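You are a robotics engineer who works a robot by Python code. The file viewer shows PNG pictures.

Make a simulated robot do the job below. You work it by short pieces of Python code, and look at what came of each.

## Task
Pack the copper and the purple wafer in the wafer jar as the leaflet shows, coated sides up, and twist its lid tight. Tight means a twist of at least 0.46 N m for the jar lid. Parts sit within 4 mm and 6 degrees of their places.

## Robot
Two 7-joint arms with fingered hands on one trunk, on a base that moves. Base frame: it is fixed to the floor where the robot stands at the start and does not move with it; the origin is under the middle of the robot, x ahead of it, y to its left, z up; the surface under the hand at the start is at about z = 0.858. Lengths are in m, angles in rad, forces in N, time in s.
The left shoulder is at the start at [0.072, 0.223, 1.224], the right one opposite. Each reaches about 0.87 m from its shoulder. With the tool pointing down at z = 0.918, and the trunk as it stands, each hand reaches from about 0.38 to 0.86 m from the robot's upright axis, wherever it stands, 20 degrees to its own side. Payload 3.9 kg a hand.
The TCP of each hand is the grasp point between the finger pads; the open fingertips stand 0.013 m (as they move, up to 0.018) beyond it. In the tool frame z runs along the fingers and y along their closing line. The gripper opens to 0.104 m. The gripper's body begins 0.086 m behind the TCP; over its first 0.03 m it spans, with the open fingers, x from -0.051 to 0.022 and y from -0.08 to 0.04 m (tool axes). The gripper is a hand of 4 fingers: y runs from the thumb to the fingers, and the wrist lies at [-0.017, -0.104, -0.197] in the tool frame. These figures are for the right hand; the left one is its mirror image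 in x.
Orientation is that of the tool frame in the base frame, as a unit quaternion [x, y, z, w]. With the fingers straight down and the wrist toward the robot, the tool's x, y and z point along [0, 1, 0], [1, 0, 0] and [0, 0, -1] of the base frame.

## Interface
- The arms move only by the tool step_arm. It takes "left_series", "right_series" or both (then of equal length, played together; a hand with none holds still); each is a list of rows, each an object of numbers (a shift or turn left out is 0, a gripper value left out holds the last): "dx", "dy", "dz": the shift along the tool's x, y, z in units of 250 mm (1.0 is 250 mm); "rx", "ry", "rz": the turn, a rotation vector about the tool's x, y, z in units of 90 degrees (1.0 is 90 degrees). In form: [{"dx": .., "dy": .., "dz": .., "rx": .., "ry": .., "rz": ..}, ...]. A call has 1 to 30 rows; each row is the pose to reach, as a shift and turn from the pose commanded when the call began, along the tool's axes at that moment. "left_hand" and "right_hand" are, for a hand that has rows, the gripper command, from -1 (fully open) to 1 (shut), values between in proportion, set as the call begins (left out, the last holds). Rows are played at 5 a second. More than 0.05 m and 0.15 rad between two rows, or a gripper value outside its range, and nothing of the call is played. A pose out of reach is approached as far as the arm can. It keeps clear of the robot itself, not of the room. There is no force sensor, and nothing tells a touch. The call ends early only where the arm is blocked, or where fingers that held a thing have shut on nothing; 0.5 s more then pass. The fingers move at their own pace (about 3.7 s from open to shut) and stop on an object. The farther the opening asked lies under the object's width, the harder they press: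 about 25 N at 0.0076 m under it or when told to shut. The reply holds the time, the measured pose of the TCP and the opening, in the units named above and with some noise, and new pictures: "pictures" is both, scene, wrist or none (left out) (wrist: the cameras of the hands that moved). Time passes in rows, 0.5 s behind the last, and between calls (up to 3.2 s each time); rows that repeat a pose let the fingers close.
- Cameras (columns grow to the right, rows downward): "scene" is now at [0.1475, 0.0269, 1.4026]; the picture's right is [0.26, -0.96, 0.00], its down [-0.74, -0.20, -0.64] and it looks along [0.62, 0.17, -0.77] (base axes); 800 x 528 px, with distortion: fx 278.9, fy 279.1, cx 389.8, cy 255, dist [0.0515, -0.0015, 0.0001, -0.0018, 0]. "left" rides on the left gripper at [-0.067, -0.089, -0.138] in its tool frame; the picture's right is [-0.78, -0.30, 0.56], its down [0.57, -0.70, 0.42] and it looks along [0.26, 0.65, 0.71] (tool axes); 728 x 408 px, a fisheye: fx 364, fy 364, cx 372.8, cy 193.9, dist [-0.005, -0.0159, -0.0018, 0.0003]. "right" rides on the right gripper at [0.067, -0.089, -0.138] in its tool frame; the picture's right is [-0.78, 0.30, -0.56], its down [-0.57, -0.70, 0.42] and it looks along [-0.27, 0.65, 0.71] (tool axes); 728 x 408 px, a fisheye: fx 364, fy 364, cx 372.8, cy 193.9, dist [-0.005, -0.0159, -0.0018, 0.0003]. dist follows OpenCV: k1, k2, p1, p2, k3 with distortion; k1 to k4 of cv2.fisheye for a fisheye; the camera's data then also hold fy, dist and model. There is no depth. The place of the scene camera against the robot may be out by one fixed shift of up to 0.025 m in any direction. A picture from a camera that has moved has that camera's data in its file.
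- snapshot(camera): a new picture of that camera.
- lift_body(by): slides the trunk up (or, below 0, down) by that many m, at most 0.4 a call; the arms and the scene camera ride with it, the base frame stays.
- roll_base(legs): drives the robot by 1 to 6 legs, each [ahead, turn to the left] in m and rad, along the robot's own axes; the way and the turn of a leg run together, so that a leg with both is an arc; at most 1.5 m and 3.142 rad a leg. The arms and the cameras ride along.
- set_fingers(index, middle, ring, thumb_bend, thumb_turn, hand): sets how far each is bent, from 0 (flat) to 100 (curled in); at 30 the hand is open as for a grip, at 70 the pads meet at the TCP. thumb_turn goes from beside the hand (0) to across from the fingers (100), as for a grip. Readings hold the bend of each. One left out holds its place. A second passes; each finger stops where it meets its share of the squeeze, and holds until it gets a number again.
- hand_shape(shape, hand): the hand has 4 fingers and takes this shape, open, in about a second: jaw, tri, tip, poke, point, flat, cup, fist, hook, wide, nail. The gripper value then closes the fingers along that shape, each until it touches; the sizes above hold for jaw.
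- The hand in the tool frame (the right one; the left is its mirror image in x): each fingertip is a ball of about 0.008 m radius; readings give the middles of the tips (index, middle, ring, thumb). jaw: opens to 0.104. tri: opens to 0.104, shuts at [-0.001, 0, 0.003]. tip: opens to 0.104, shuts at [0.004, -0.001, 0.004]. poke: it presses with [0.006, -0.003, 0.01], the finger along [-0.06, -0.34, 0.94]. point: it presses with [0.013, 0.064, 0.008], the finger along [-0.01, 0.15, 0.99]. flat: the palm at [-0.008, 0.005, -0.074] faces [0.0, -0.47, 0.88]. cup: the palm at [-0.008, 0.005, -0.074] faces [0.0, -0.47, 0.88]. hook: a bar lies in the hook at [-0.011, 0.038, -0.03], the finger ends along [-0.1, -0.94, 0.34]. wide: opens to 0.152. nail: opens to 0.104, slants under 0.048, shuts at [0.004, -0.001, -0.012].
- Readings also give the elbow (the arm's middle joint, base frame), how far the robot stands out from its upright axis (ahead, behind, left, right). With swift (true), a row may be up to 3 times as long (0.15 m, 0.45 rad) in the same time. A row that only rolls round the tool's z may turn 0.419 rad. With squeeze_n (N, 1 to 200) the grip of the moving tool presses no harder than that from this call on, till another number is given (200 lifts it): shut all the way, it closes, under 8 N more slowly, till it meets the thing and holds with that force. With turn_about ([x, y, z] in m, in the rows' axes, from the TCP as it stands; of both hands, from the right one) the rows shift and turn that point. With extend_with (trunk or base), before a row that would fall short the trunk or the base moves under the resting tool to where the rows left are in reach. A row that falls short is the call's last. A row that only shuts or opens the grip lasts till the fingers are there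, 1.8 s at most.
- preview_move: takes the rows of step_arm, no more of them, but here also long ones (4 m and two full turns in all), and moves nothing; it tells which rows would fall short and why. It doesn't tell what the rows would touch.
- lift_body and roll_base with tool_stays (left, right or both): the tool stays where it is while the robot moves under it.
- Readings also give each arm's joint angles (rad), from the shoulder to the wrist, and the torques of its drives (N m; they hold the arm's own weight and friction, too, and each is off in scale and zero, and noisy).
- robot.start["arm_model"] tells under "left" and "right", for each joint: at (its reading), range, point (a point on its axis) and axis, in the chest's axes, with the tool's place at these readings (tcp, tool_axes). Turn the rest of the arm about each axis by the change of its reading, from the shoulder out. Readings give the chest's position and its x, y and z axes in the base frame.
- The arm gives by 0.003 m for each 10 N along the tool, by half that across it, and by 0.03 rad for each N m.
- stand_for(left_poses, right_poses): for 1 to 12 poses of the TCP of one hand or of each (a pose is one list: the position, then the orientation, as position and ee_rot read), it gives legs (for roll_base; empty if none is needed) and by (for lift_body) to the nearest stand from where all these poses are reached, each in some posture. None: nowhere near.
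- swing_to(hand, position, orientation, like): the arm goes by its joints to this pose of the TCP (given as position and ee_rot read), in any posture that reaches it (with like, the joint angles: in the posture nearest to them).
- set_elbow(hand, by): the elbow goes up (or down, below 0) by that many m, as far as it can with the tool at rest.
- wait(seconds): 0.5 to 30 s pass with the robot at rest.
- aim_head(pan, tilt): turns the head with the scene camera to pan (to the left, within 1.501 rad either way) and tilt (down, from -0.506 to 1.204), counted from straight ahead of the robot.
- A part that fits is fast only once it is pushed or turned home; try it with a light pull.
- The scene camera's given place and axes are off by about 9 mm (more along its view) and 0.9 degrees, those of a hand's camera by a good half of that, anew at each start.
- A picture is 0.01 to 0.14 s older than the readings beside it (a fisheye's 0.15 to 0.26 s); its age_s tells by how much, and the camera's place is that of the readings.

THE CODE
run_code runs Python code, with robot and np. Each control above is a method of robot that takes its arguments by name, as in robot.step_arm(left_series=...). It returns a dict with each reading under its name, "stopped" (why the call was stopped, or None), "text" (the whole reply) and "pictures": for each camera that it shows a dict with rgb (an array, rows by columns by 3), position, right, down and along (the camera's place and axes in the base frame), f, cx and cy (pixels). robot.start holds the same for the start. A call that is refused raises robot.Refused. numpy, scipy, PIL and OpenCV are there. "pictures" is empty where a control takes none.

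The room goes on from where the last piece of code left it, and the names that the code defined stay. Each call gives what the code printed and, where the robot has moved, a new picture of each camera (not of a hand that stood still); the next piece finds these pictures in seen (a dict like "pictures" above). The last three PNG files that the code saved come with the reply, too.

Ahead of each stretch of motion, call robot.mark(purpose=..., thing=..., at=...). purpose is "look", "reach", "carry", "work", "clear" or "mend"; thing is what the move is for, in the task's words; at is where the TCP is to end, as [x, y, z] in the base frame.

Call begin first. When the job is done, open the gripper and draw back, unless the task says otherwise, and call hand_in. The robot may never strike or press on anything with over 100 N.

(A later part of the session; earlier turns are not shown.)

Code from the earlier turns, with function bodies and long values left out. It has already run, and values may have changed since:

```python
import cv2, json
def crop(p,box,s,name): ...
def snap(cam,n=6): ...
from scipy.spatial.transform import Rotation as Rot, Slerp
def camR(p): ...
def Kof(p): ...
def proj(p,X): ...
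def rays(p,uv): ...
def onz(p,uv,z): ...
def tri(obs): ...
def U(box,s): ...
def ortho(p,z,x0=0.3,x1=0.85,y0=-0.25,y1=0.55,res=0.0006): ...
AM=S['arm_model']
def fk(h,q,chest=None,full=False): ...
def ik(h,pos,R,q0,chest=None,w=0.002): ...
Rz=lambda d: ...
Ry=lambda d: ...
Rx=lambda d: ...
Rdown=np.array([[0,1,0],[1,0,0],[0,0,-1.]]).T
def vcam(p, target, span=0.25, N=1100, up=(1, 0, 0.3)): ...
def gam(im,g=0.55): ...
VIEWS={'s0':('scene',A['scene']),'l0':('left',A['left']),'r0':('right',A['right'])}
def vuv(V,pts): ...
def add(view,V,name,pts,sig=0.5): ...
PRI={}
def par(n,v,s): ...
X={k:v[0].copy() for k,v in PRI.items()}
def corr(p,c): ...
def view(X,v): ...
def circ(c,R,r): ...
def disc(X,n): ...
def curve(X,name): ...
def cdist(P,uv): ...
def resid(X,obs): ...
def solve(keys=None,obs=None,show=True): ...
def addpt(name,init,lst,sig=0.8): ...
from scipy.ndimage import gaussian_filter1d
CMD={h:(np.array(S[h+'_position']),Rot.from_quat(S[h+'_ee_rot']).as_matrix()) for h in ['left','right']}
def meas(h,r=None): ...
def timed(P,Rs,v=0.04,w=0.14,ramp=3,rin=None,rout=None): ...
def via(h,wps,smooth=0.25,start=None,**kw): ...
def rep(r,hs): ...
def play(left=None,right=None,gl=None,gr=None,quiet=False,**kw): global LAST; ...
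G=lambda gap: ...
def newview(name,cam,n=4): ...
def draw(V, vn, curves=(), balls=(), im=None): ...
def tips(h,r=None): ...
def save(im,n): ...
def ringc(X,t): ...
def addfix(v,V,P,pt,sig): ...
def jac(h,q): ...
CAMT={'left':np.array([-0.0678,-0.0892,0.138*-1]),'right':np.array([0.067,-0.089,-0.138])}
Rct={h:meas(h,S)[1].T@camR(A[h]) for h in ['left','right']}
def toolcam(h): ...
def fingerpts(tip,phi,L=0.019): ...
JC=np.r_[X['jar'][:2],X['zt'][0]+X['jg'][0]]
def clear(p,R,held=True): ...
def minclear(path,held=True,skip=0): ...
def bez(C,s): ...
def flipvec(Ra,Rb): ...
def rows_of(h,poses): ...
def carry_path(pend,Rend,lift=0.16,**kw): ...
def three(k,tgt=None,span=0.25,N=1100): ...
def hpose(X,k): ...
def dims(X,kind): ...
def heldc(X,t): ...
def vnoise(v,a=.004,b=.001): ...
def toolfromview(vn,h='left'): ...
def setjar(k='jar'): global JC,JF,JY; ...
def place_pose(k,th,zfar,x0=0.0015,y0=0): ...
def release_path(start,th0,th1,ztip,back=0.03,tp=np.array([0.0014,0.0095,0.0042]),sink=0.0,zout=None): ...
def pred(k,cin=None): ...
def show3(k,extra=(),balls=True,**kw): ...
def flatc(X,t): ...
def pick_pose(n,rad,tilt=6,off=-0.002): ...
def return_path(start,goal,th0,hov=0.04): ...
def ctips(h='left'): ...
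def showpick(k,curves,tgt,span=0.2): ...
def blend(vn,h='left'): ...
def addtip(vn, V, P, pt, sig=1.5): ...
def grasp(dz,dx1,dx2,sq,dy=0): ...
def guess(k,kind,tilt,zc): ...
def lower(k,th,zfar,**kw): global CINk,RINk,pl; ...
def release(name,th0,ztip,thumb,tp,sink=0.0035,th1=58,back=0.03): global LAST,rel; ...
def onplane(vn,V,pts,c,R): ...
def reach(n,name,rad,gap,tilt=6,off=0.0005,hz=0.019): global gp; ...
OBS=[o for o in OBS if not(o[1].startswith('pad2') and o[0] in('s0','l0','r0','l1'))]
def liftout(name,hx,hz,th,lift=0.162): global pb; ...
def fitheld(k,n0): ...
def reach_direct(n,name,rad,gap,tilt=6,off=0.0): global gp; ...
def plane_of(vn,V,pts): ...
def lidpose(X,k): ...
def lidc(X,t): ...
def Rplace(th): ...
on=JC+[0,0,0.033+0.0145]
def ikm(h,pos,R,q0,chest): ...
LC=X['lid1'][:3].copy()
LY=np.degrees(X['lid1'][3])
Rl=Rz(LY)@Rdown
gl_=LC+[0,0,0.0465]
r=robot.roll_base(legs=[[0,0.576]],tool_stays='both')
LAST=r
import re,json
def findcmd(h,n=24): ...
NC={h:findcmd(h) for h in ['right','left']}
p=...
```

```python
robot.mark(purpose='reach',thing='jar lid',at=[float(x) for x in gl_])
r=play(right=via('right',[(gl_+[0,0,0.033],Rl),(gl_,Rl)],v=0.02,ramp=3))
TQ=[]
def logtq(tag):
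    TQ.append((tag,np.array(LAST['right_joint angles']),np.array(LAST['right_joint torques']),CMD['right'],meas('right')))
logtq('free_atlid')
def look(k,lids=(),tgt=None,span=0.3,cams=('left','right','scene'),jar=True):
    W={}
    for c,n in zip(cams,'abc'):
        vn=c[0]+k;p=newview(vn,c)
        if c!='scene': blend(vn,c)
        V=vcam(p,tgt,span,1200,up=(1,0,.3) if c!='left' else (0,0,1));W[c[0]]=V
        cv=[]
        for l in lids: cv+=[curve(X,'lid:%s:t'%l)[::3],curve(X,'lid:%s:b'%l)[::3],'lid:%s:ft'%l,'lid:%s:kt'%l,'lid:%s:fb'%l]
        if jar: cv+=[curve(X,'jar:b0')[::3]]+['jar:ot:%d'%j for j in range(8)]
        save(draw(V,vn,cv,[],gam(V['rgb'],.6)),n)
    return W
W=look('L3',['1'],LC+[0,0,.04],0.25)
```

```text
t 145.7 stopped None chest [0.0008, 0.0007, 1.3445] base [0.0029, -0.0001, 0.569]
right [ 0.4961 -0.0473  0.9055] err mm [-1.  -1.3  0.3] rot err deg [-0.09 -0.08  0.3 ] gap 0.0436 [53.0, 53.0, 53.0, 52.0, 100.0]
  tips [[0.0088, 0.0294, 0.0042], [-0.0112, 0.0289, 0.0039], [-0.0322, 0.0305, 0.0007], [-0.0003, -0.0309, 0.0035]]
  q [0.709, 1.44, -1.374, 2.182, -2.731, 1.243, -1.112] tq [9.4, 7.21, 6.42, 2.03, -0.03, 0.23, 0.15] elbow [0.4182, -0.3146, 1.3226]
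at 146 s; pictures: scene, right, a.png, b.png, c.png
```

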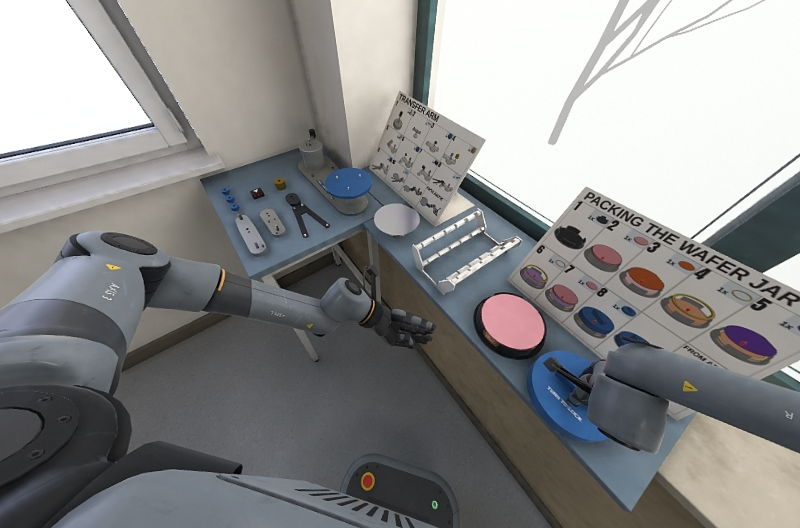

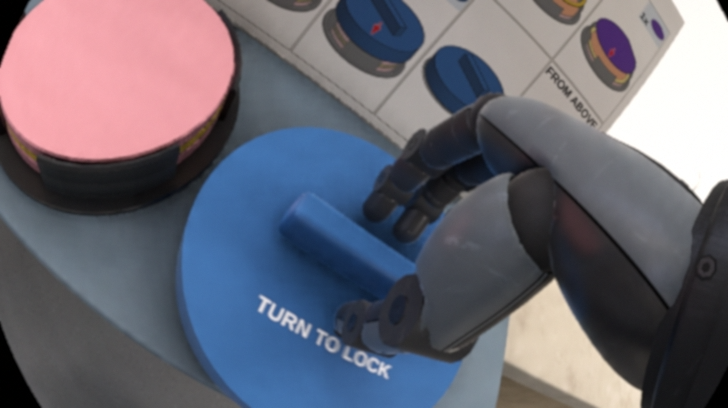

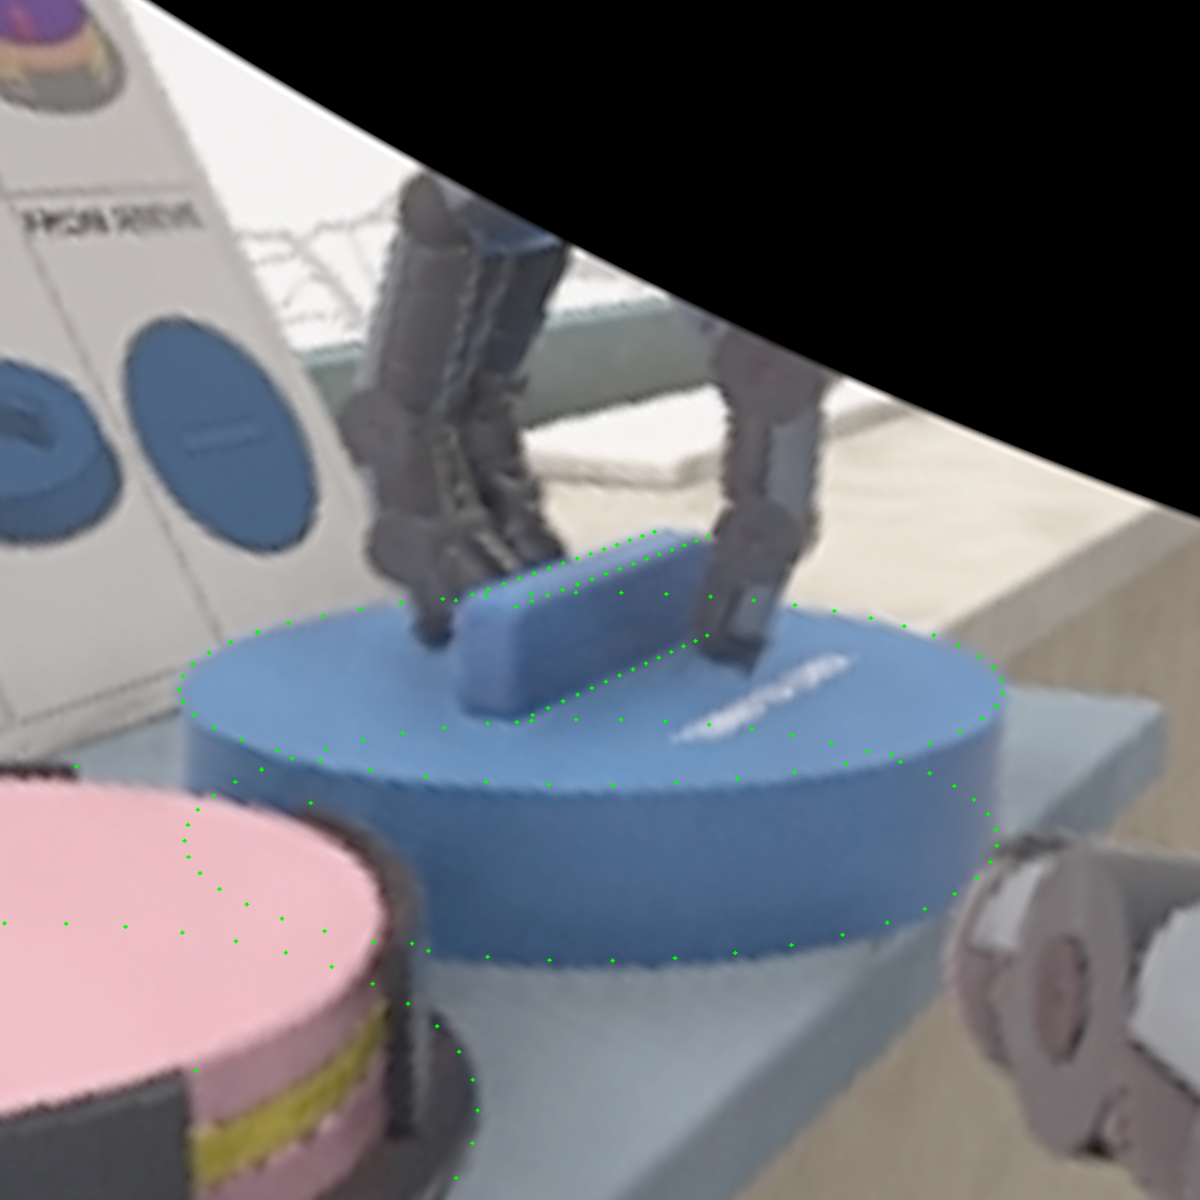

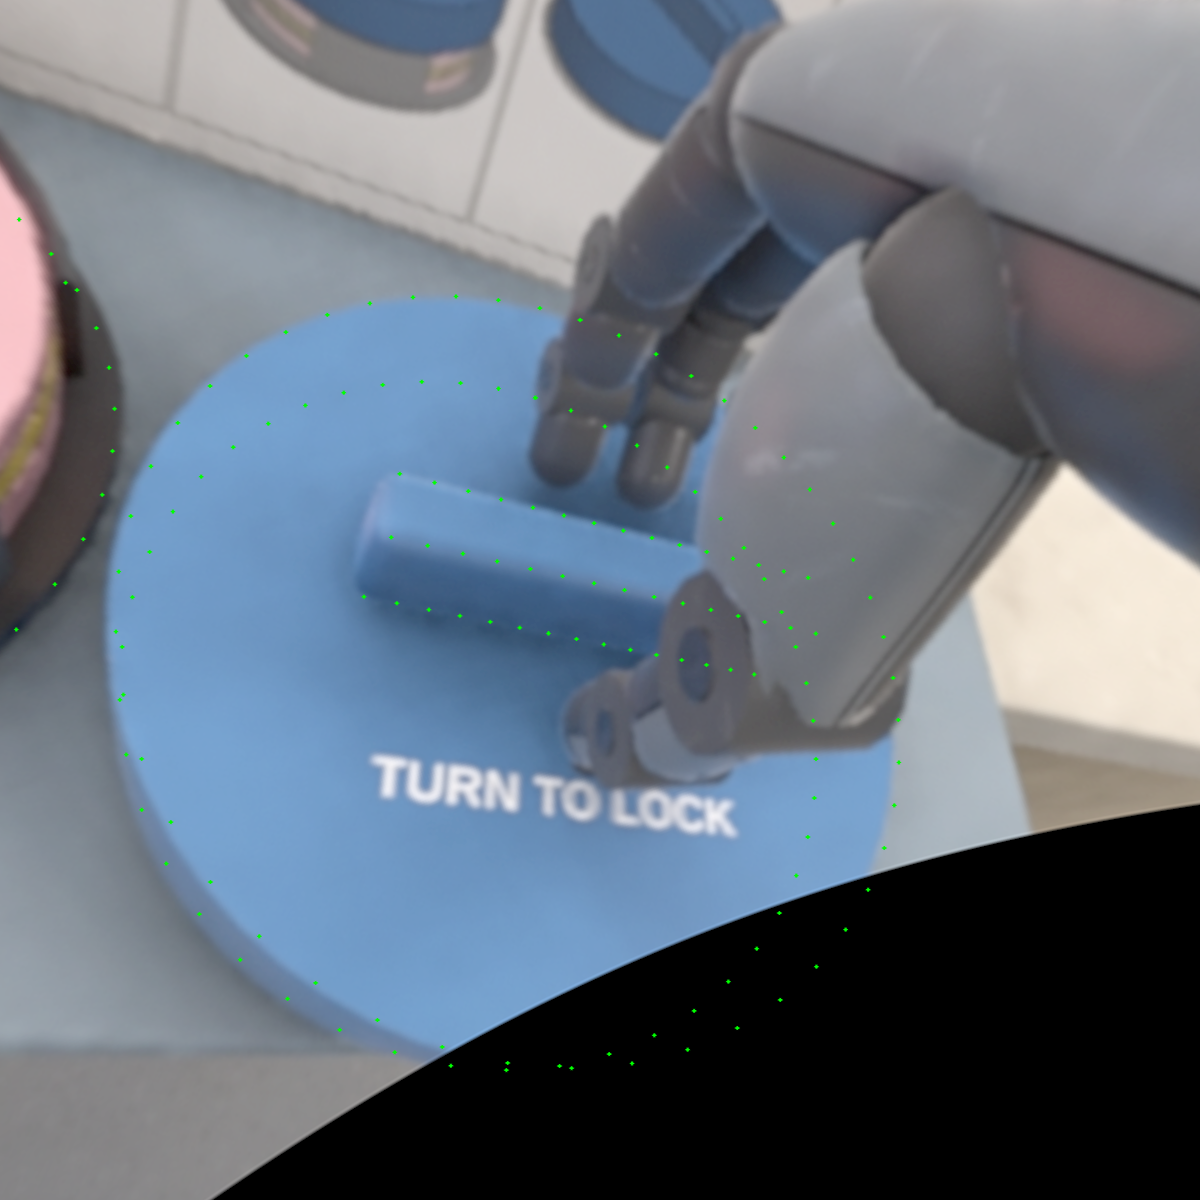

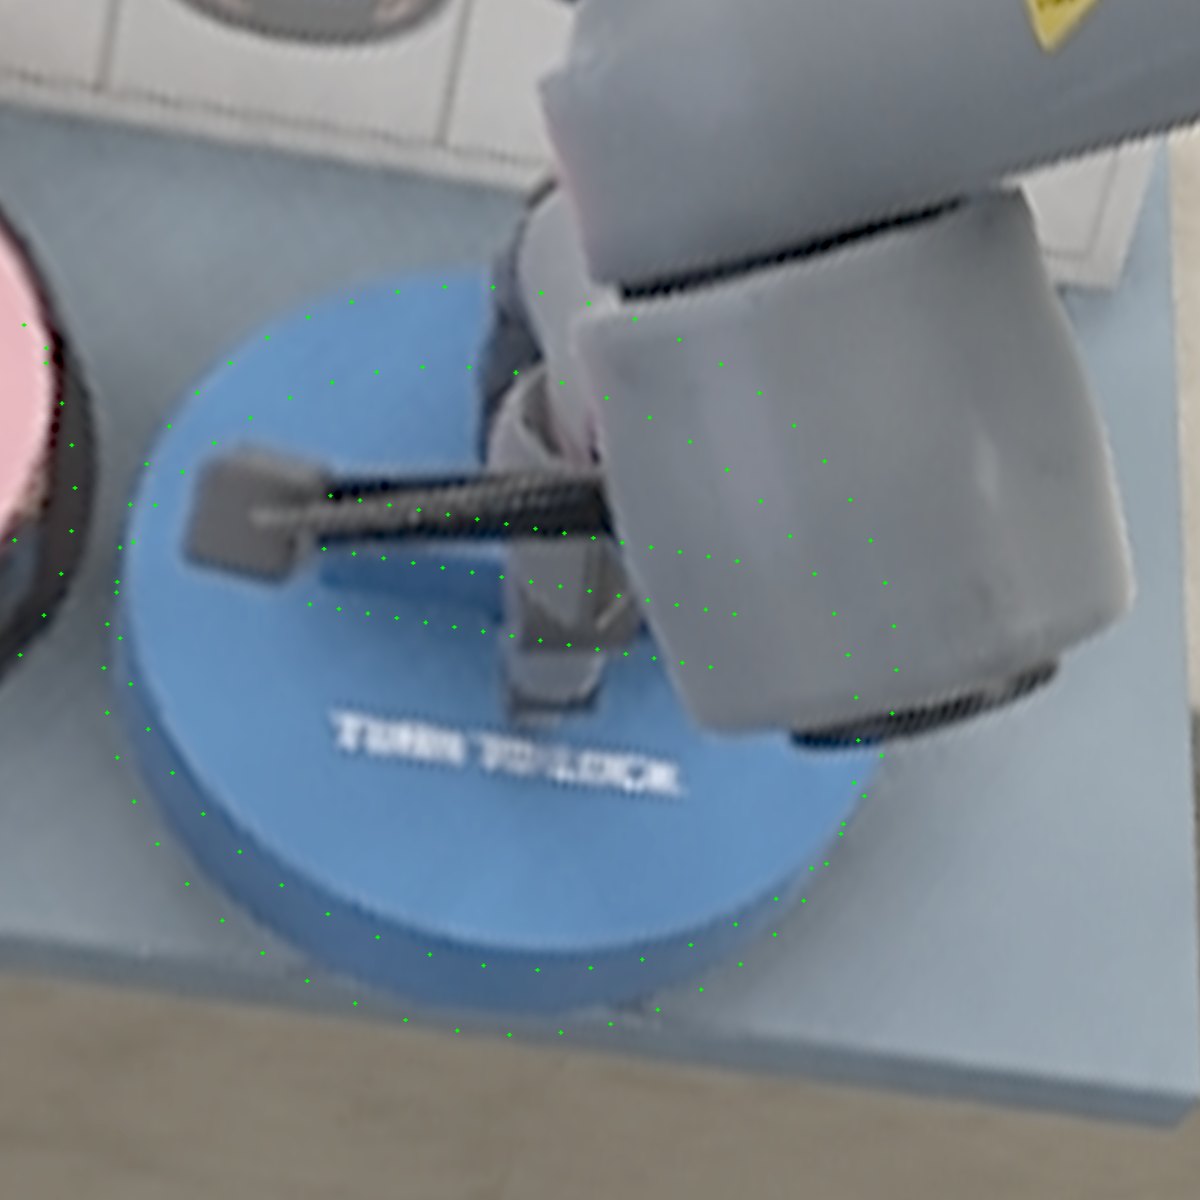

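```python
r=play(right=[CMD['right']],gr=1);logtq('shut')
print(r['text'])
PSI=np.degrees(0.571);CH=np.array(LAST['chest position'])
def toch(p,R): return Rz(PSI).T@(np.array(p)-CH)+CH,Rz(PSI).T@R
q=np.array(LAST['right_joint angles'])
print(AM['right']['range'])
for yaw in list(range(0,121,20))+list(range(120,-331,-30)):
    q,e=ikm('right',*toch(on,Rz(yaw)@Rdown),q,CH);print(yaw,q.round(2),round(e,4))
W=look('L4',['1'],LC+[0,0,.04],0.25,cams=('left','right'))
```

```text
t 147.8 stopped None chest [0.0008, 0.0006, 1.3445] base [0.0029, -0.0001, 0.569]
right [ 0.4961 -0.0473  0.9056] err mm [-1.  -1.3  0.4] rot err deg [ 0.08 -0.09  0.3 ] gap 0.0081 [68.0, 69.0, 69.0, 63.0, 100.0]
  tips [[0.0082, 0.0097, 0.004], [-0.0107, 0.0095, 0.0042], [-0.0296, 0.0092, 0.0001], [-0.0009, -0.016, 0.0035]]
  q [0.709, 1.44, -1.374, 2.183, -2.733, 1.243, -1.112] tq [9.83, 6.69, 6.5, 2.08, 0.01, 0.36, 0.11] elbow [0.4182, -0.3146, 1.3226]
clock: 147.8
left_position: [0.3604, 0.2494, 0.9064]
left_ee_rot: [-0.217, 0.692, -0.657, 0.205]
left_finger_gap: 0.0368
left_shape: fingers
left_bend: [69.0, 69.0, 100.0, 51.0, 100.0]
left_fingertips: [[-0.0076, 0.0108, 0.0027], [0.0105, 0.0088, 0.0021], [0.0301, -0.0038, -0.0642], [0.0045, -0.0398, 0.0019]]
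left_joint angles: [0.852, 0.988, -1.778, 1.644, -0.272, 0.323, -2.135]
left_joint torques: [14.33, 5.3, 4.57, 2.24, 0.06, 0.39, 0.02]
left_elbow: [-0.0073, 0.4985, 1.2427]
right_position: [0.4961, -0.0473, 0.9056]
right_ee_rot: [0.751, 0.66, 0.001, 0.0]
right_finger_gap: 0.0081
right_shape: jaw
right_bend: [68.0, 69.0, 69.0, 63.0, 100.0]
right_fingertips: [[0.0082, 0.0097, 0.004], [-0.0107, 0.0095, 0.0042], [-0.0296, 0.0092, 0.0001], [-0.0009, -0.016, 0.0035]]
right_joint angles: [0.709, 1.44, -1.374, 2.183, -2.733, 1.243, -1.112]
right_joint torques: [9.83, 6.69, 6.5, 2.08, 0.01, 0.36, 0.11]
right_elbow: [0.4182, -0.3146, 1.3226]
right joints allow a turn about the tool's z of: [5.236, -1.222]
trunk travel left (down, up): [-0.797, 0.143]
robot x, y, heading: [0.0029, -0.0001, 0.569]
stands out: [0.517, 0.235, 0.502, 0.566]
chest position: [0.0008, 0.0006, 1.3445]
chest axes: [[0.8414, 0.5405, -0.0002], [-0.5405, 0.8414, 0.0], [0.0002, 0.0001, 1.0]]
head pan, tilt: [0.269, 0.876]
[[-1.15192, 2.96706], [-0.40143, 2.56563], [-2.56563, 2.56563], [0.03491, 2.51327], [-2.86234, 2.86234], [-2.00713, 2.00713], [-3.00197, 3.00197]]
0 [ 1.04  0.97 -1.45  1.75 -2.55  1.28 -1.28] 0.0
20 [ 1.15  1.07 -1.62  1.81 -2.56  0.98 -1.47] 0.0
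40 [ 1.2   1.14 -1.71  1.8  -2.53  0.67 -1.76] 0.0
60 [ 1.43  1.1  -2.03  1.71 -2.39  0.28 -2.01] 0.0
80 [ 1.66  0.93 -2.35  1.61 -2.54 -0.08 -1.91] 0.0001
100 [ 1.7   0.81 -2.46  1.48 -2.63 -0.39 -1.99] 0.0001
120 [ 1.7   0.69 -2.52  1.32 -2.71 -0.66 -2.11] 0.0001
120 [ 1.7   0.69 -2.53  1.32 -2.71 -0.67 -2.12] 0.0001
90 [ 1.69  0.87 -2.42  1.55 -2.58 -0.24 -1.95] 0.0001
60 [ 1.53  1.05 -2.13  1.72 -2.52  0.27 -1.8 ] 0.0
30 [ 1.44  1.02 -1.98  1.8  -2.55  0.76 -1.38] 0.0
0 [ 1.39  0.9  -1.88  1.72 -2.38  1.13 -1.06] 0.0
-30 [ 1.33  0.77 -1.78  1.53 -2.16  1.4  -0.79] 0.0
-60 [ 1.27  0.66 -1.68  1.27 -1.96  1.59 -0.54] 0.0
-90 [ 1.25  0.57 -1.66  1.   -1.69  1.67 -0.28] 0.0
-120 [ 1.24  0.52 -1.7   0.77 -1.38  1.69 -0.01] 0.0
-150 [ 1.16  0.56 -1.62  0.68 -1.18  1.66  0.32] 0.0
-180 [ 1.07  0.68 -1.52  0.78 -1.02  1.51  0.71] 0.0
-210 [ 0.96  0.86 -1.43  1.01 -0.92  1.22  1.12] 0.0
-240 [ 0.86  1.04 -1.39  1.27 -0.89  0.83  1.54] 0.0
-270 [ 0.92  1.17 -1.55  1.51 -0.98  0.38  2.11] 0.0
-300 [ 1.38  1.14 -2.23  1.8  -0.2  -0.31  2.02] 0.0001
-330 [ 1.38  1.06 -2.22  1.95  0.17 -0.79  2.16] 0.0
at 148 s; pictures: scene, right, a.png, b.png
```

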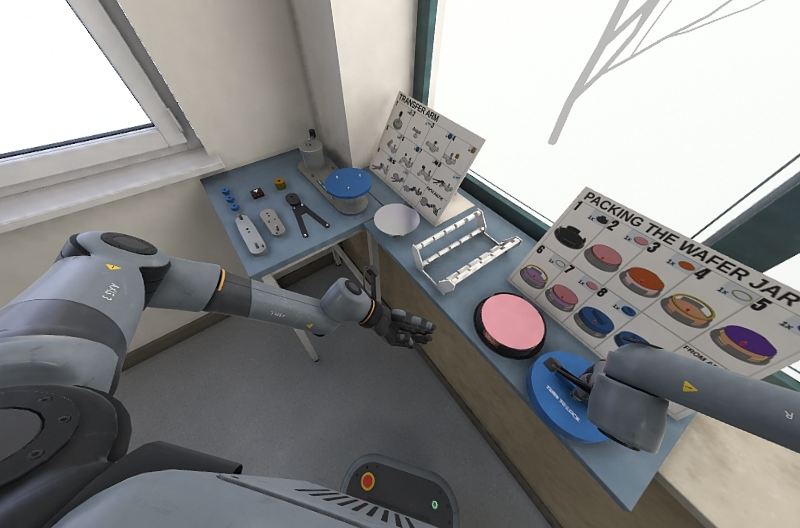

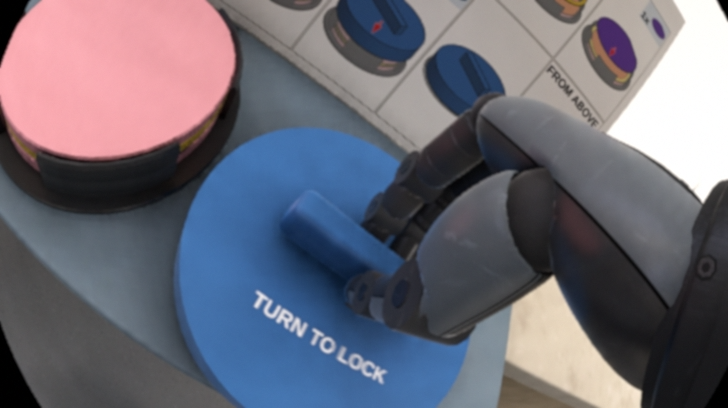

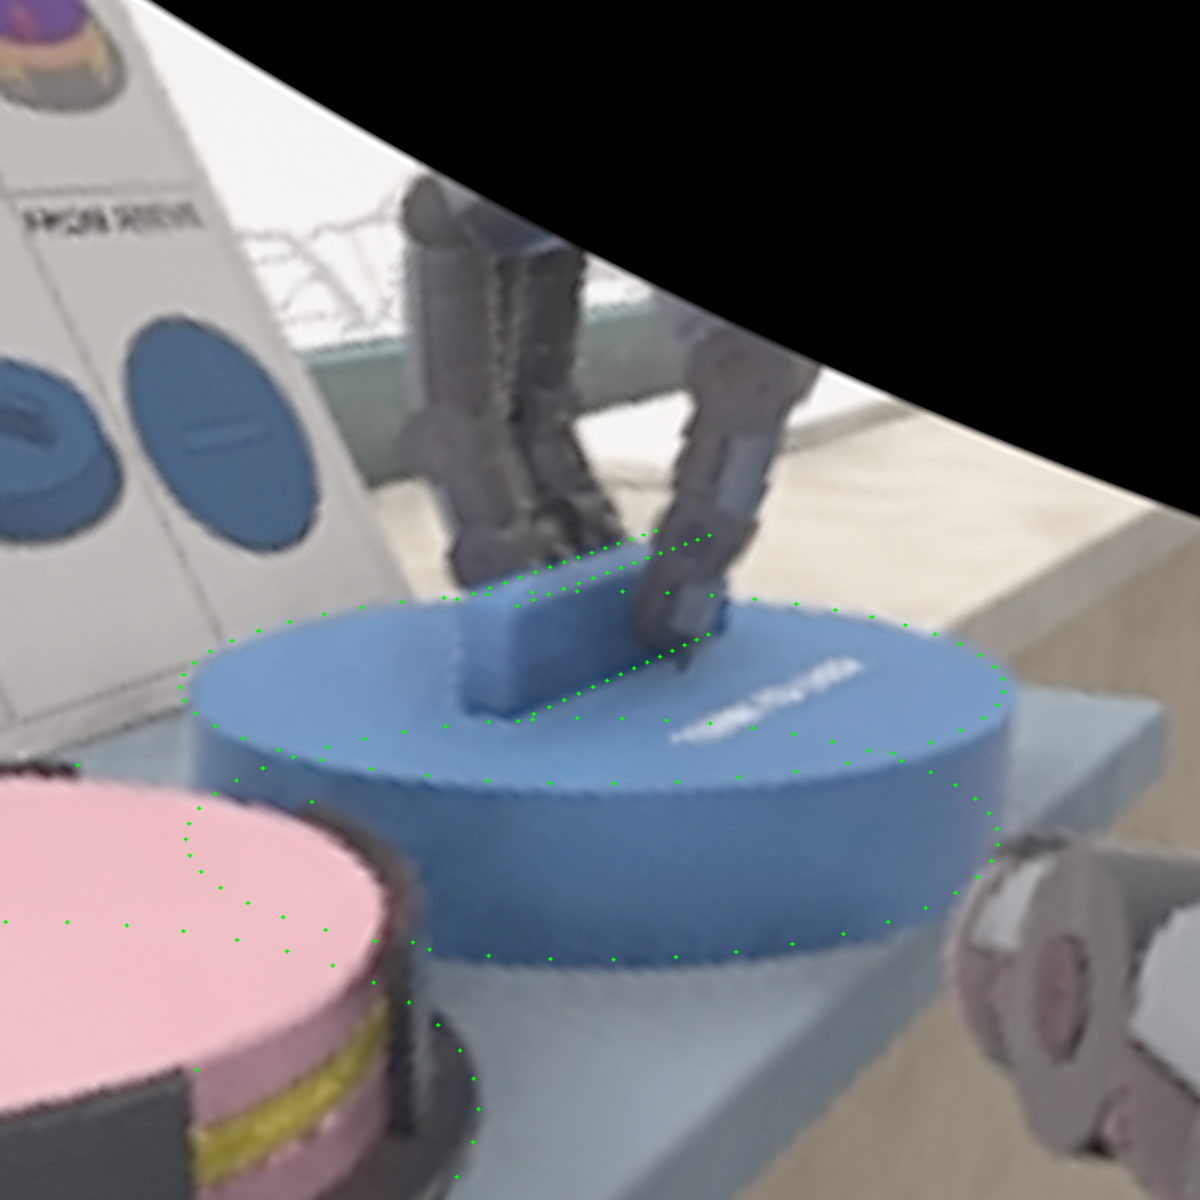

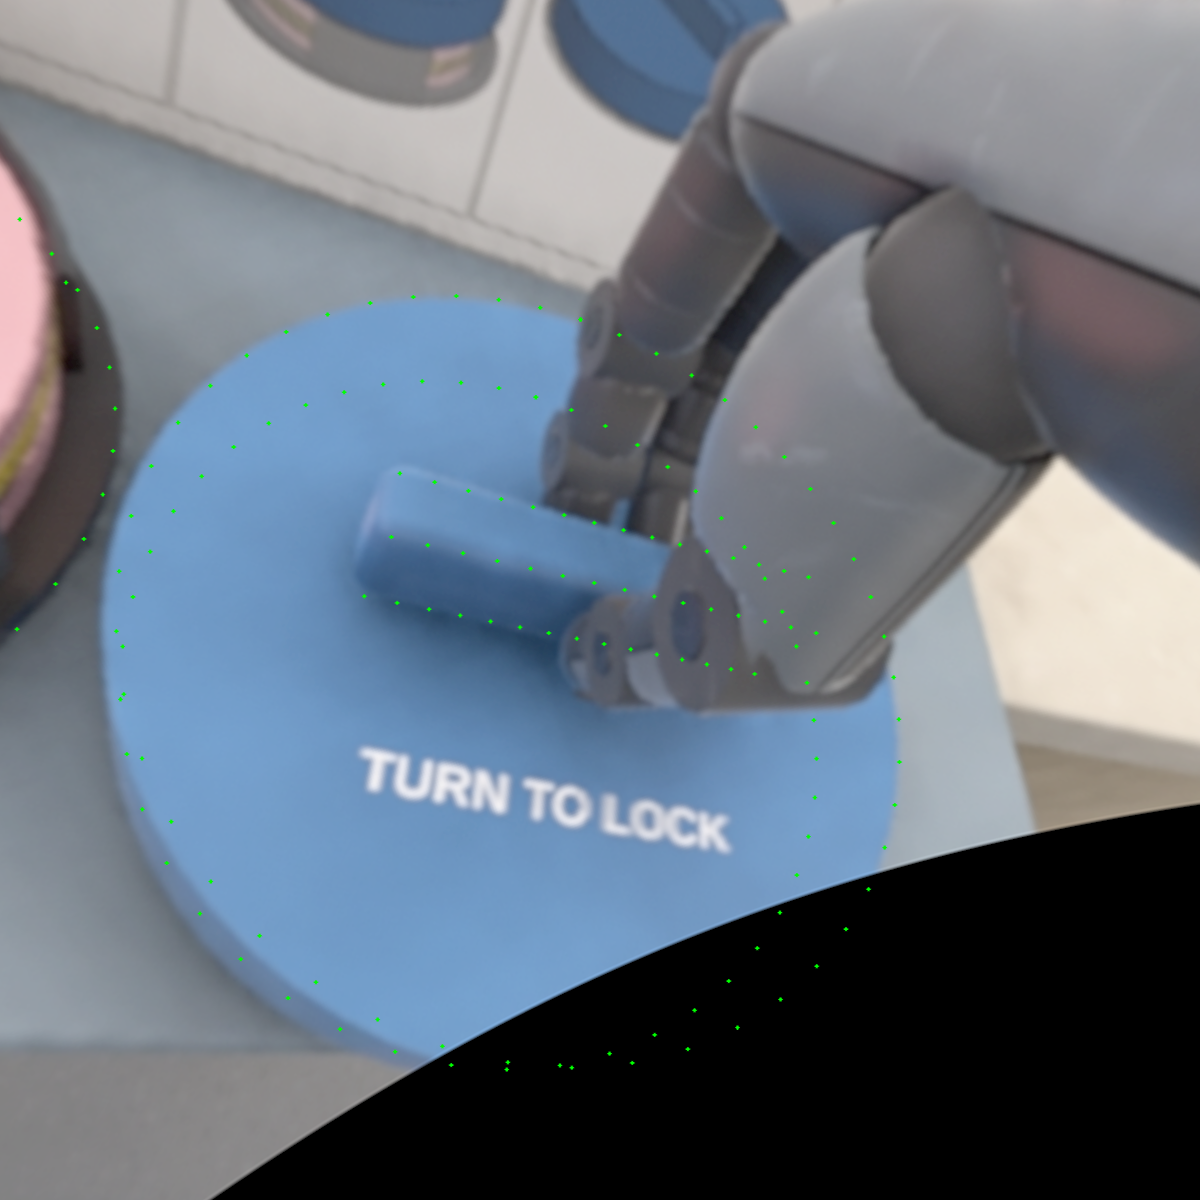

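```python
off=np.array([0.0008,-0.003,0.0465])  # lid's lower rim middle in the tool frame
R45=Rz(45)@Rdown
hov=np.array([JC[0],JC[1],0.8907+0.016])-R45@off
path=via('right',[(gl_+[0,0,0.058],Rz(LY+4)@Rdown),(hov+[-0.008,-0.03,0.012],Rz(38)@Rdown),(hov,R45)],v=0.03,w=0.13,ramp=3)
print(np.array([p for p,R in path]).round(3))
pv=robot.preview_move(right_series=rows_of('right',path));print(pv['text'])
if 'every row is in reach' in pv['text']:
    robot.mark(purpose='carry',thing='jar lid',at=[float(x) for x in on])
    r=play(right=path);logtq('hover');print(r['text'])
    c=hov+R45@off
    par('lid2',[*c,np.radians(42),0,0],[.005,.005,.005,.1,.1,.1]);X['lid2']=PRI['lid2'][0].copy()
    W=look('L5',['2'],JC+[0,0,.04],0.27)
```

```text
[[ 0.497 -0.046  0.914]
 [ 0.497 -0.046  0.932]
 [ 0.5   -0.035  0.956]
 [ 0.506 -0.013  0.962]
 [ 0.513  0.011  0.964]
 [ 0.519  0.035  0.964]
 [ 0.526  0.059  0.964]
 [ 0.532  0.083  0.964]
 [ 0.539  0.108  0.962]
 [ 0.544  0.125  0.956]
 [ 0.546  0.133  0.953]]
every row is in reach
right fingertips at the last pose, as now bent (base frame): [[0.547, 0.146, 0.949], [0.561, 0.132, 0.949], [0.574, 0.118, 0.952], [0.535, 0.122, 0.95]]
t 150.6 stopped None chest [0.0007, 0.0008, 1.3442] base [0.0029, -0.0001, 0.569]
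right [0.5461 0.1339 0.9525] err mm [ 0.2  0.7 -0.7] rot err deg [-0.09 -0.21 -0.03] gap 0.0079 [68.0, 69.0, 69.0, 63.0, 100.0]
  tips [[0.0082, 0.0097, 0.004], [-0.0107, 0.0095, 0.0042], [-0.0296, 0.0092, 0.0001], [0.0007, -0.0158, 0.002]]
  q [1.025, 1.248, -1.415, 1.848, -2.358, 0.695, -2.124] tq [14.88, 5.48, 9.09, 1.05, 0.54, -0.5, 0.1] elbow [0.4627, -0.2505, 1.3253]
clock: 150.6
left_position: [0.3604, 0.2496, 0.9063]
left_ee_rot: [-0.216, 0.692, -0.657, 0.205]
left_finger_gap: 0.0368
left_shape: fingers
left_bend: [69.0, 69.0, 100.0, 51.0, 100.0]
left_fingertips: [[-0.0076, 0.0108, 0.0027], [0.0105, 0.0088, 0.0021], [0.0301, -0.0038, -0.0642], [0.0045, -0.0398, 0.0019]]
left_joint angles: [0.853, 0.99, -1.778, 1.646, -0.272, 0.323, -2.135]
left_joint torques: [14.03, 4.62, 4.56, 1.99, 0.05, 0.41, 0.01]
left_elbow: [-0.0073, 0.4985, 1.2427]
right_position: [0.5461, 0.1339, 0.9525]
right_ee_rot: [0.383, 0.924, 0.0, 0.002]
right_finger_gap: 0.0079
right_shape: jaw
right_bend: [68.0, 69.0, 69.0, 63.0, 100.0]
right_fingertips: [[0.0082, 0.0097, 0.004], [-0.0107, 0.0095, 0.0042], [-0.0296, 0.0092, 0.0001], [0.0007, -0.0158, 0.002]]
right_joint angles: [1.025, 1.248, -1.415, 1.848, -2.358, 0.695, -2.124]
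right_joint torques: [14.88, 5.48, 9.09, 1.05, 0.54, -0.5, 0.1]
right_elbow: [0.4627, -0.2505, 1.3253]
right joints allow a turn about the tool's z of: [6.283, -0.175]
trunk travel left (down, up): [-0.797, 0.143]
robot x, y, heading: [0.0029, -0.0001, 0.569]
stands out: [0.586, 0.235, 0.502, 0.531]
chest position: [0.0007, 0.0008, 1.3442]
chest axes: [[0.8414, 0.5405, -0.0002], [-0.5405, 0.8414, -0.0001], [0.0001, 0.0002, 1.0]]
head pan, tilt: [0.269, 0.876]
at 151 s; pictures: scene, right, a.png, b.png, c.png
```

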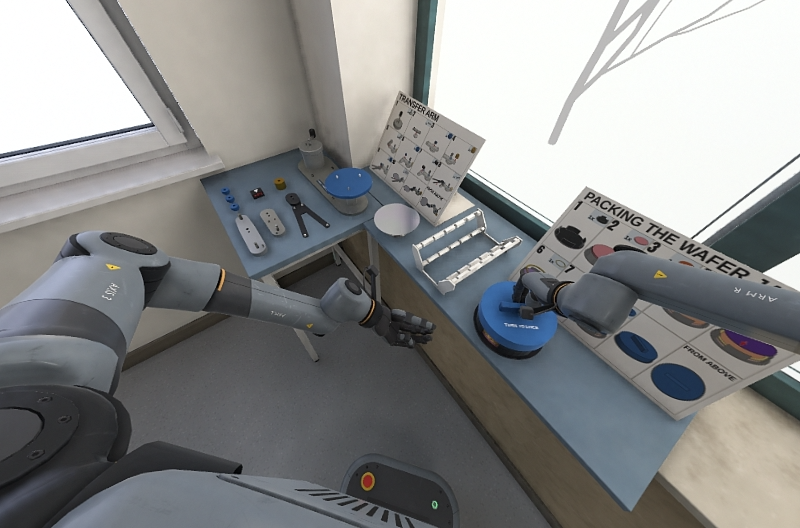

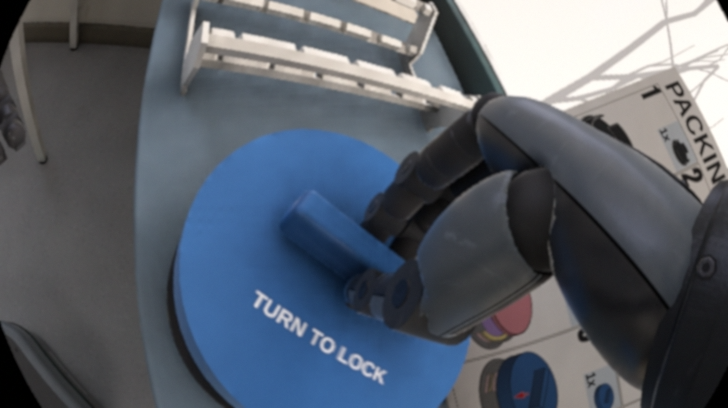

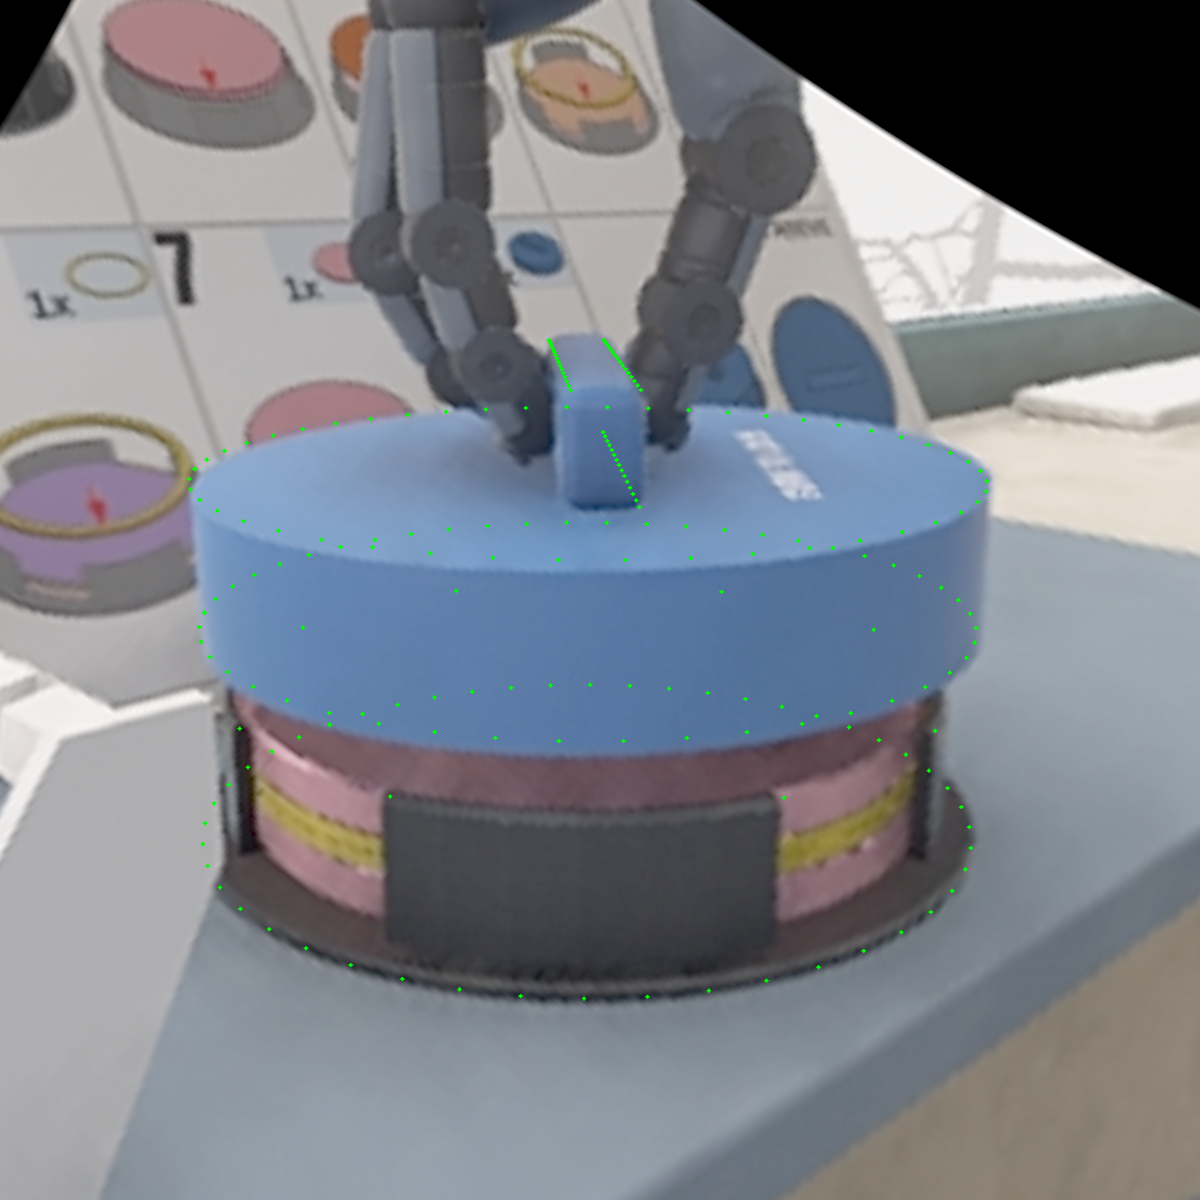

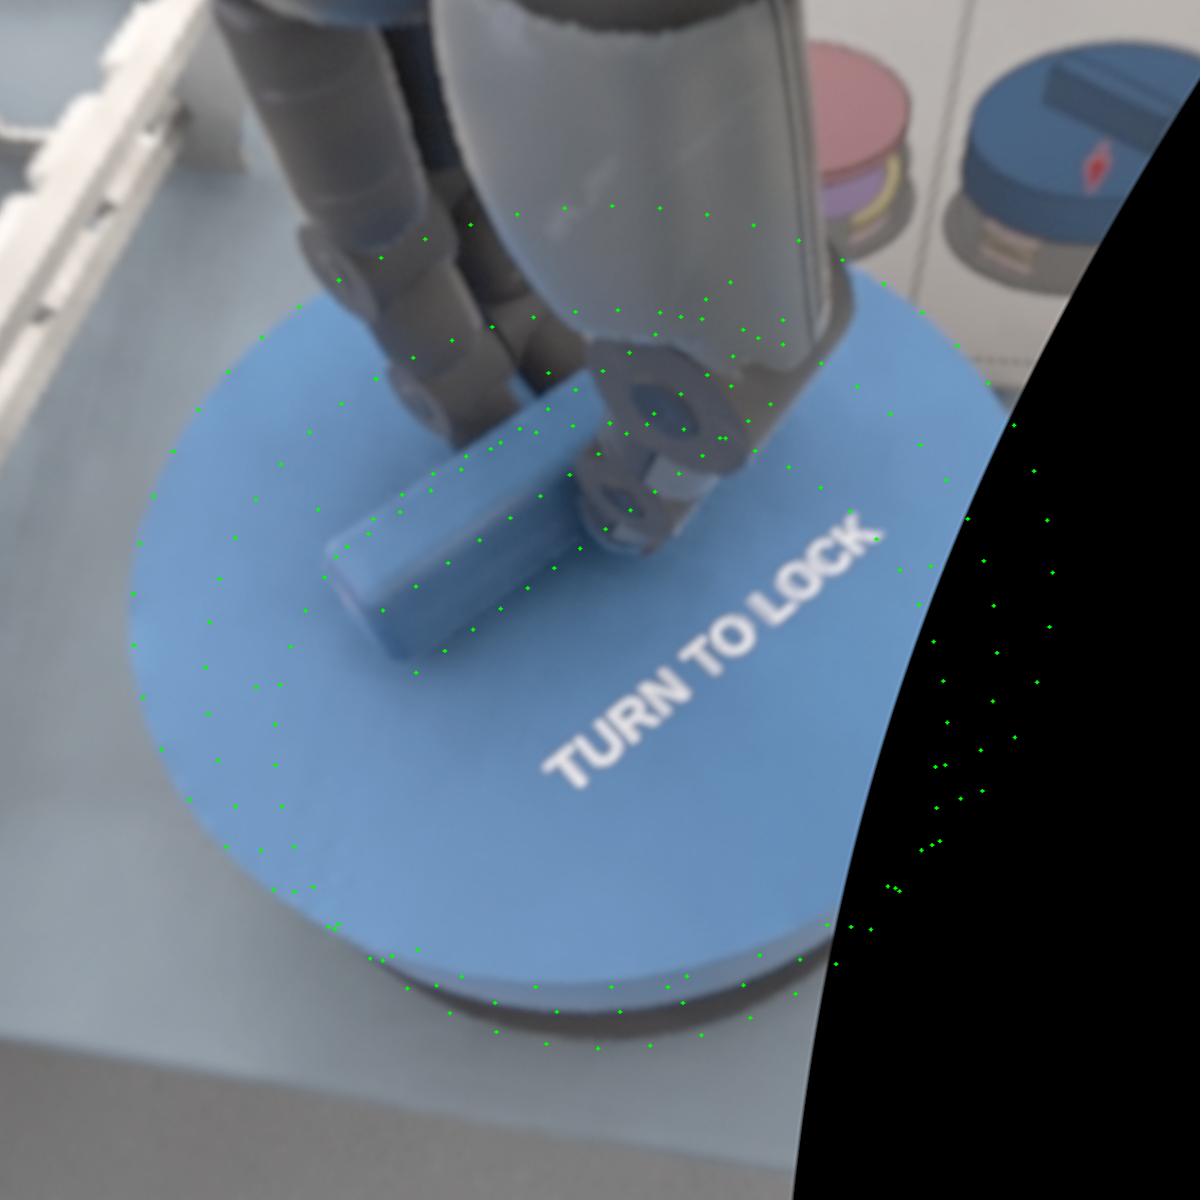

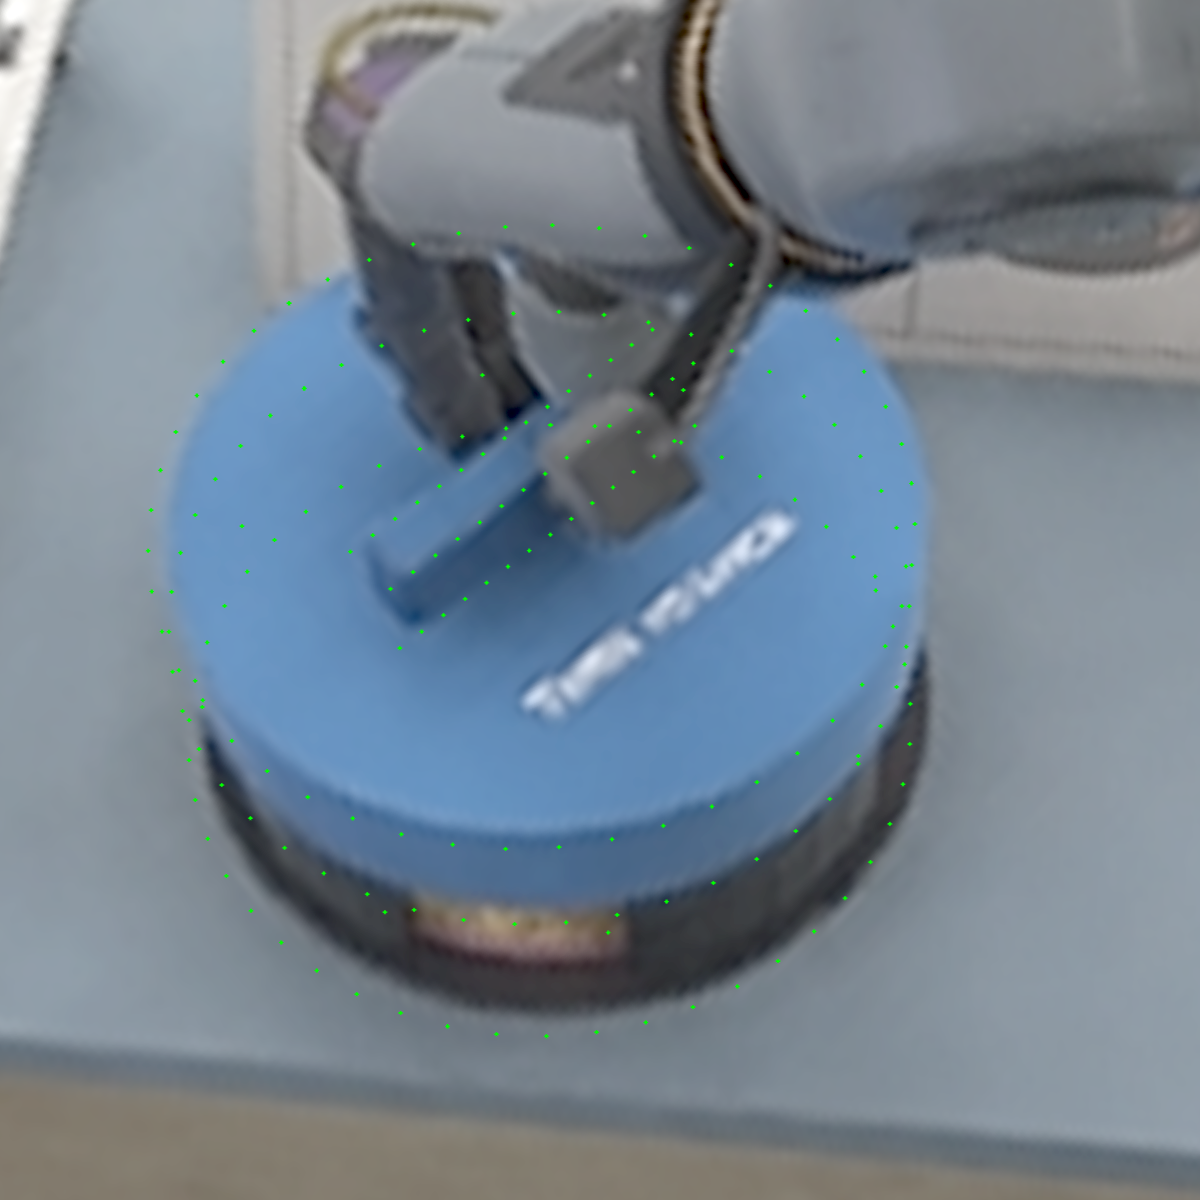

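```python
from scipy.ndimage import map_coordinates,gaussian_filter
def toV(V,vn,P):
    pc=view(X,vn);p0=VIEWS[vn][1];return proj(V,p0['position']+rays(p0,proj(pc,P)))
def snap(V,vn,name,seeds,rng=7,sg=2.5):
    U=toV(V,vn,curve(X,name));im=gaussian_filter(V['rgb'].astype(float),(sg,sg,0));o=[]
    for s in np.array(seeds,float):
        i=np.clip(np.argmin(np.linalg.norm(U-s,axis=1)),1,len(U)-2);t=U[i+1]-U[i-1];t/=np.linalg.norm(t);n=np.array([-t[1],t[0]])
        d=np.arange(-rng-1,rng+1.01,.25);pr=0
        for k in np.linspace(-12,12,9):
            P=s+np.outer(d,n)+k*t;pr=pr+np.array([map_coordinates(im[...,c],[P[:,1],P[:,0]],order=1) for c in range(3)]).T
        g=np.linalg.norm(gaussian_filter1d(pr,4,axis=0,order=1,mode='nearest'),axis=1);j=np.argmax(g)
        o.append(s+d[j]*n)
    return np.array(o)
MK={}
def adds(vn,V,name,seeds,sig=0.4,**k):
    P=snap(V,vn,name,seeds,**k);add(vn,V,name,P,sig);MK.setdefault(vn,[]).extend(P)
def showfit(k,W,cv):
    for c,n in zip(W,'abc'):
        im=draw(W[c],c+k,cv,[],gam(W[c]['rgb'],.6))
        for u in MK.get(c+k,[]): cv2.drawMarker(im,(int(round(u[0])),int(round(u[1]))),(255,0,0),cv2.MARKER_CROSS,9,1)
        save(im,n)
n0=len(OBS)
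V=W['l'];vn='lL5'
adds(vn,V,'lid:2:t',[(215,457),(270,434),(340,418),(430,408),(720,406),(920,430),(970,455),(260,538),(350,557),(450,567),(560,571),(680,569),(780,561),(870,546),(940,524)])
adds(vn,V,'lid:2:b',[(245,698),(300,722),(400,744),(500,755),(600,757),(700,752),(800,738),(880,716),(935,694),(965,670)])
adds(vn,V,'jar:b0',[(245,917),(300,951),(380,979),(480,996),(580,1001),(680,997),(780,982),(860,956),(920,922),(960,878)])
add(vn,V,'jar:ot:2',[(386,795)],1.5) if False else None
V=W['r'];vn='rL5'
adds(vn,V,'lid:2:t',[(310,301),(250,347),(195,410),(152,490),(130,580),(134,680),(170,770),(230,848),(300,901),(450,968),(560,982),(680,971),(780,937),(870,271),(930,317),(985,380)])
adds(vn,V,'lid:2:b',[(450,990),(520,1007),(600,1011),(680,1000),(760,975),(810,951)])
adds(vn,V,'jar:b0',[(440,998),(510,1026),(600,1038),(680,1031),(760,1004),(815,973)])
V=W['s'];vn='sL5'
adds(vn,V,'lid:2:t',[(320,282),(255,332),(200,410),(171,500),(175,600),(260,742),(350,797),(450,826),(560,831),(680,806),(780,750),(860,672),(930,520),(922,430),(885,360),(835,306)])
adds(vn,V,'lid:2:b',[(240,770),(300,835),(380,882),(520,908),(660,893),(760,848),(840,783)])
adds(vn,V,'jar:b0',[(212,790),(260,885),(340,960),(440,1003),(550,1016),(660,1001),(760,956),(850,880),(905,795),(929,710)])
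par('v_sL5',np.zeros(6),[.005]*3+[.008]*3);X['v_sL5']=np.zeros(6)
for vn in ['lL5','rL5']: PRI['v_'+vn]=(PRI['v_'+vn][0],np.array([.004]*3+[.0015]*3))
solve(keys=['lid2','v_sL5','v_lL5','v_rL5','lg'],obs=OBS[n0:],show=2)
print('lid - jar mm',(X['lid2'][:2]-X['jar'][:2])*1e3,'z',X['lid2'][2],'deg',np.degrees(X['lid2'][3:]),X['jar'],X['jg'])
print(toolfromview('rL5','right')[0],CMD['right'][0])
showfit('L5',W,[curve(X,'lid:2:t')[::2],curve(X,'lid:2:b')[::2],curve(X,'jar:b0')[::2]]+['jar:ot:%d'%j for j in range(8)])
```

```text
lid2 [ 0.5412  0.1323  0.9065  0.7561  0.0048 -0.0206] +- [0.0004 0.0003 0.0004 0.0399 0.0029 0.003 ]
v_sL5 [-0.0013 -0.0006 -0.0003 -0.006  -0.0003  0.0008] +- [0.004  0.0043 0.0046 0.0031 0.003  0.003 ]
v_lL5 [ 0.0018 -0.0012 -0.002   0.0016  0.0018  0.0008] +- [0.0027 0.0029 0.0031 0.001  0.0009 0.0011]
v_rL5 [-0.0012  0.0005 -0.0044 -0.0026  0.0003 -0.0027] +- [0.003  0.003  0.0039 0.0007 0.0007 0.0007]
lg [0.0841 0.0325 0.043  0.0075 0.02  ] +- [0.0003 0.0002 0.005  0.003  0.005 ]
rms 0.9533506189023326
  bad rL5 jar:b0 [-2.6  0.4  0.1  0.2  0.  -0.2]
lid - jar mm [-2.0115  0.6604] z 0.9065353777499899 deg [43.3228  0.2728 -1.1829] [ 0.5432  0.1316 -0.1262] [0.0045 0.0867 0.0773 0.0796 0.032  0.4681]
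Traceback (most recent call last):
  File "code81", line 41, in <module>
    print(toolfromview('rL5','right')[0],CMD['right'][0])
          ~~~~~~~~~~~~^^^^^^^^^^^^^^^
  File "code21", line 5, in toolfromview
    v=view(X,vn);t=toolcam(h);R=camR(v)@camR(t).T;return v['position']-R@t['position'],R
                   ~~~~~~~^^^
  File "code14", line 6, in toolcam
    p=dict(A[h]);p['position']=CAMT[h];p['right'],p['down'],p['along']=Rct[h].T;return corr(p,X['cam_'+h])
           ~^^^
TypeError: list indices must be integers or slices, not str
at 151 s; pictures: none, as the robot has not moved
```

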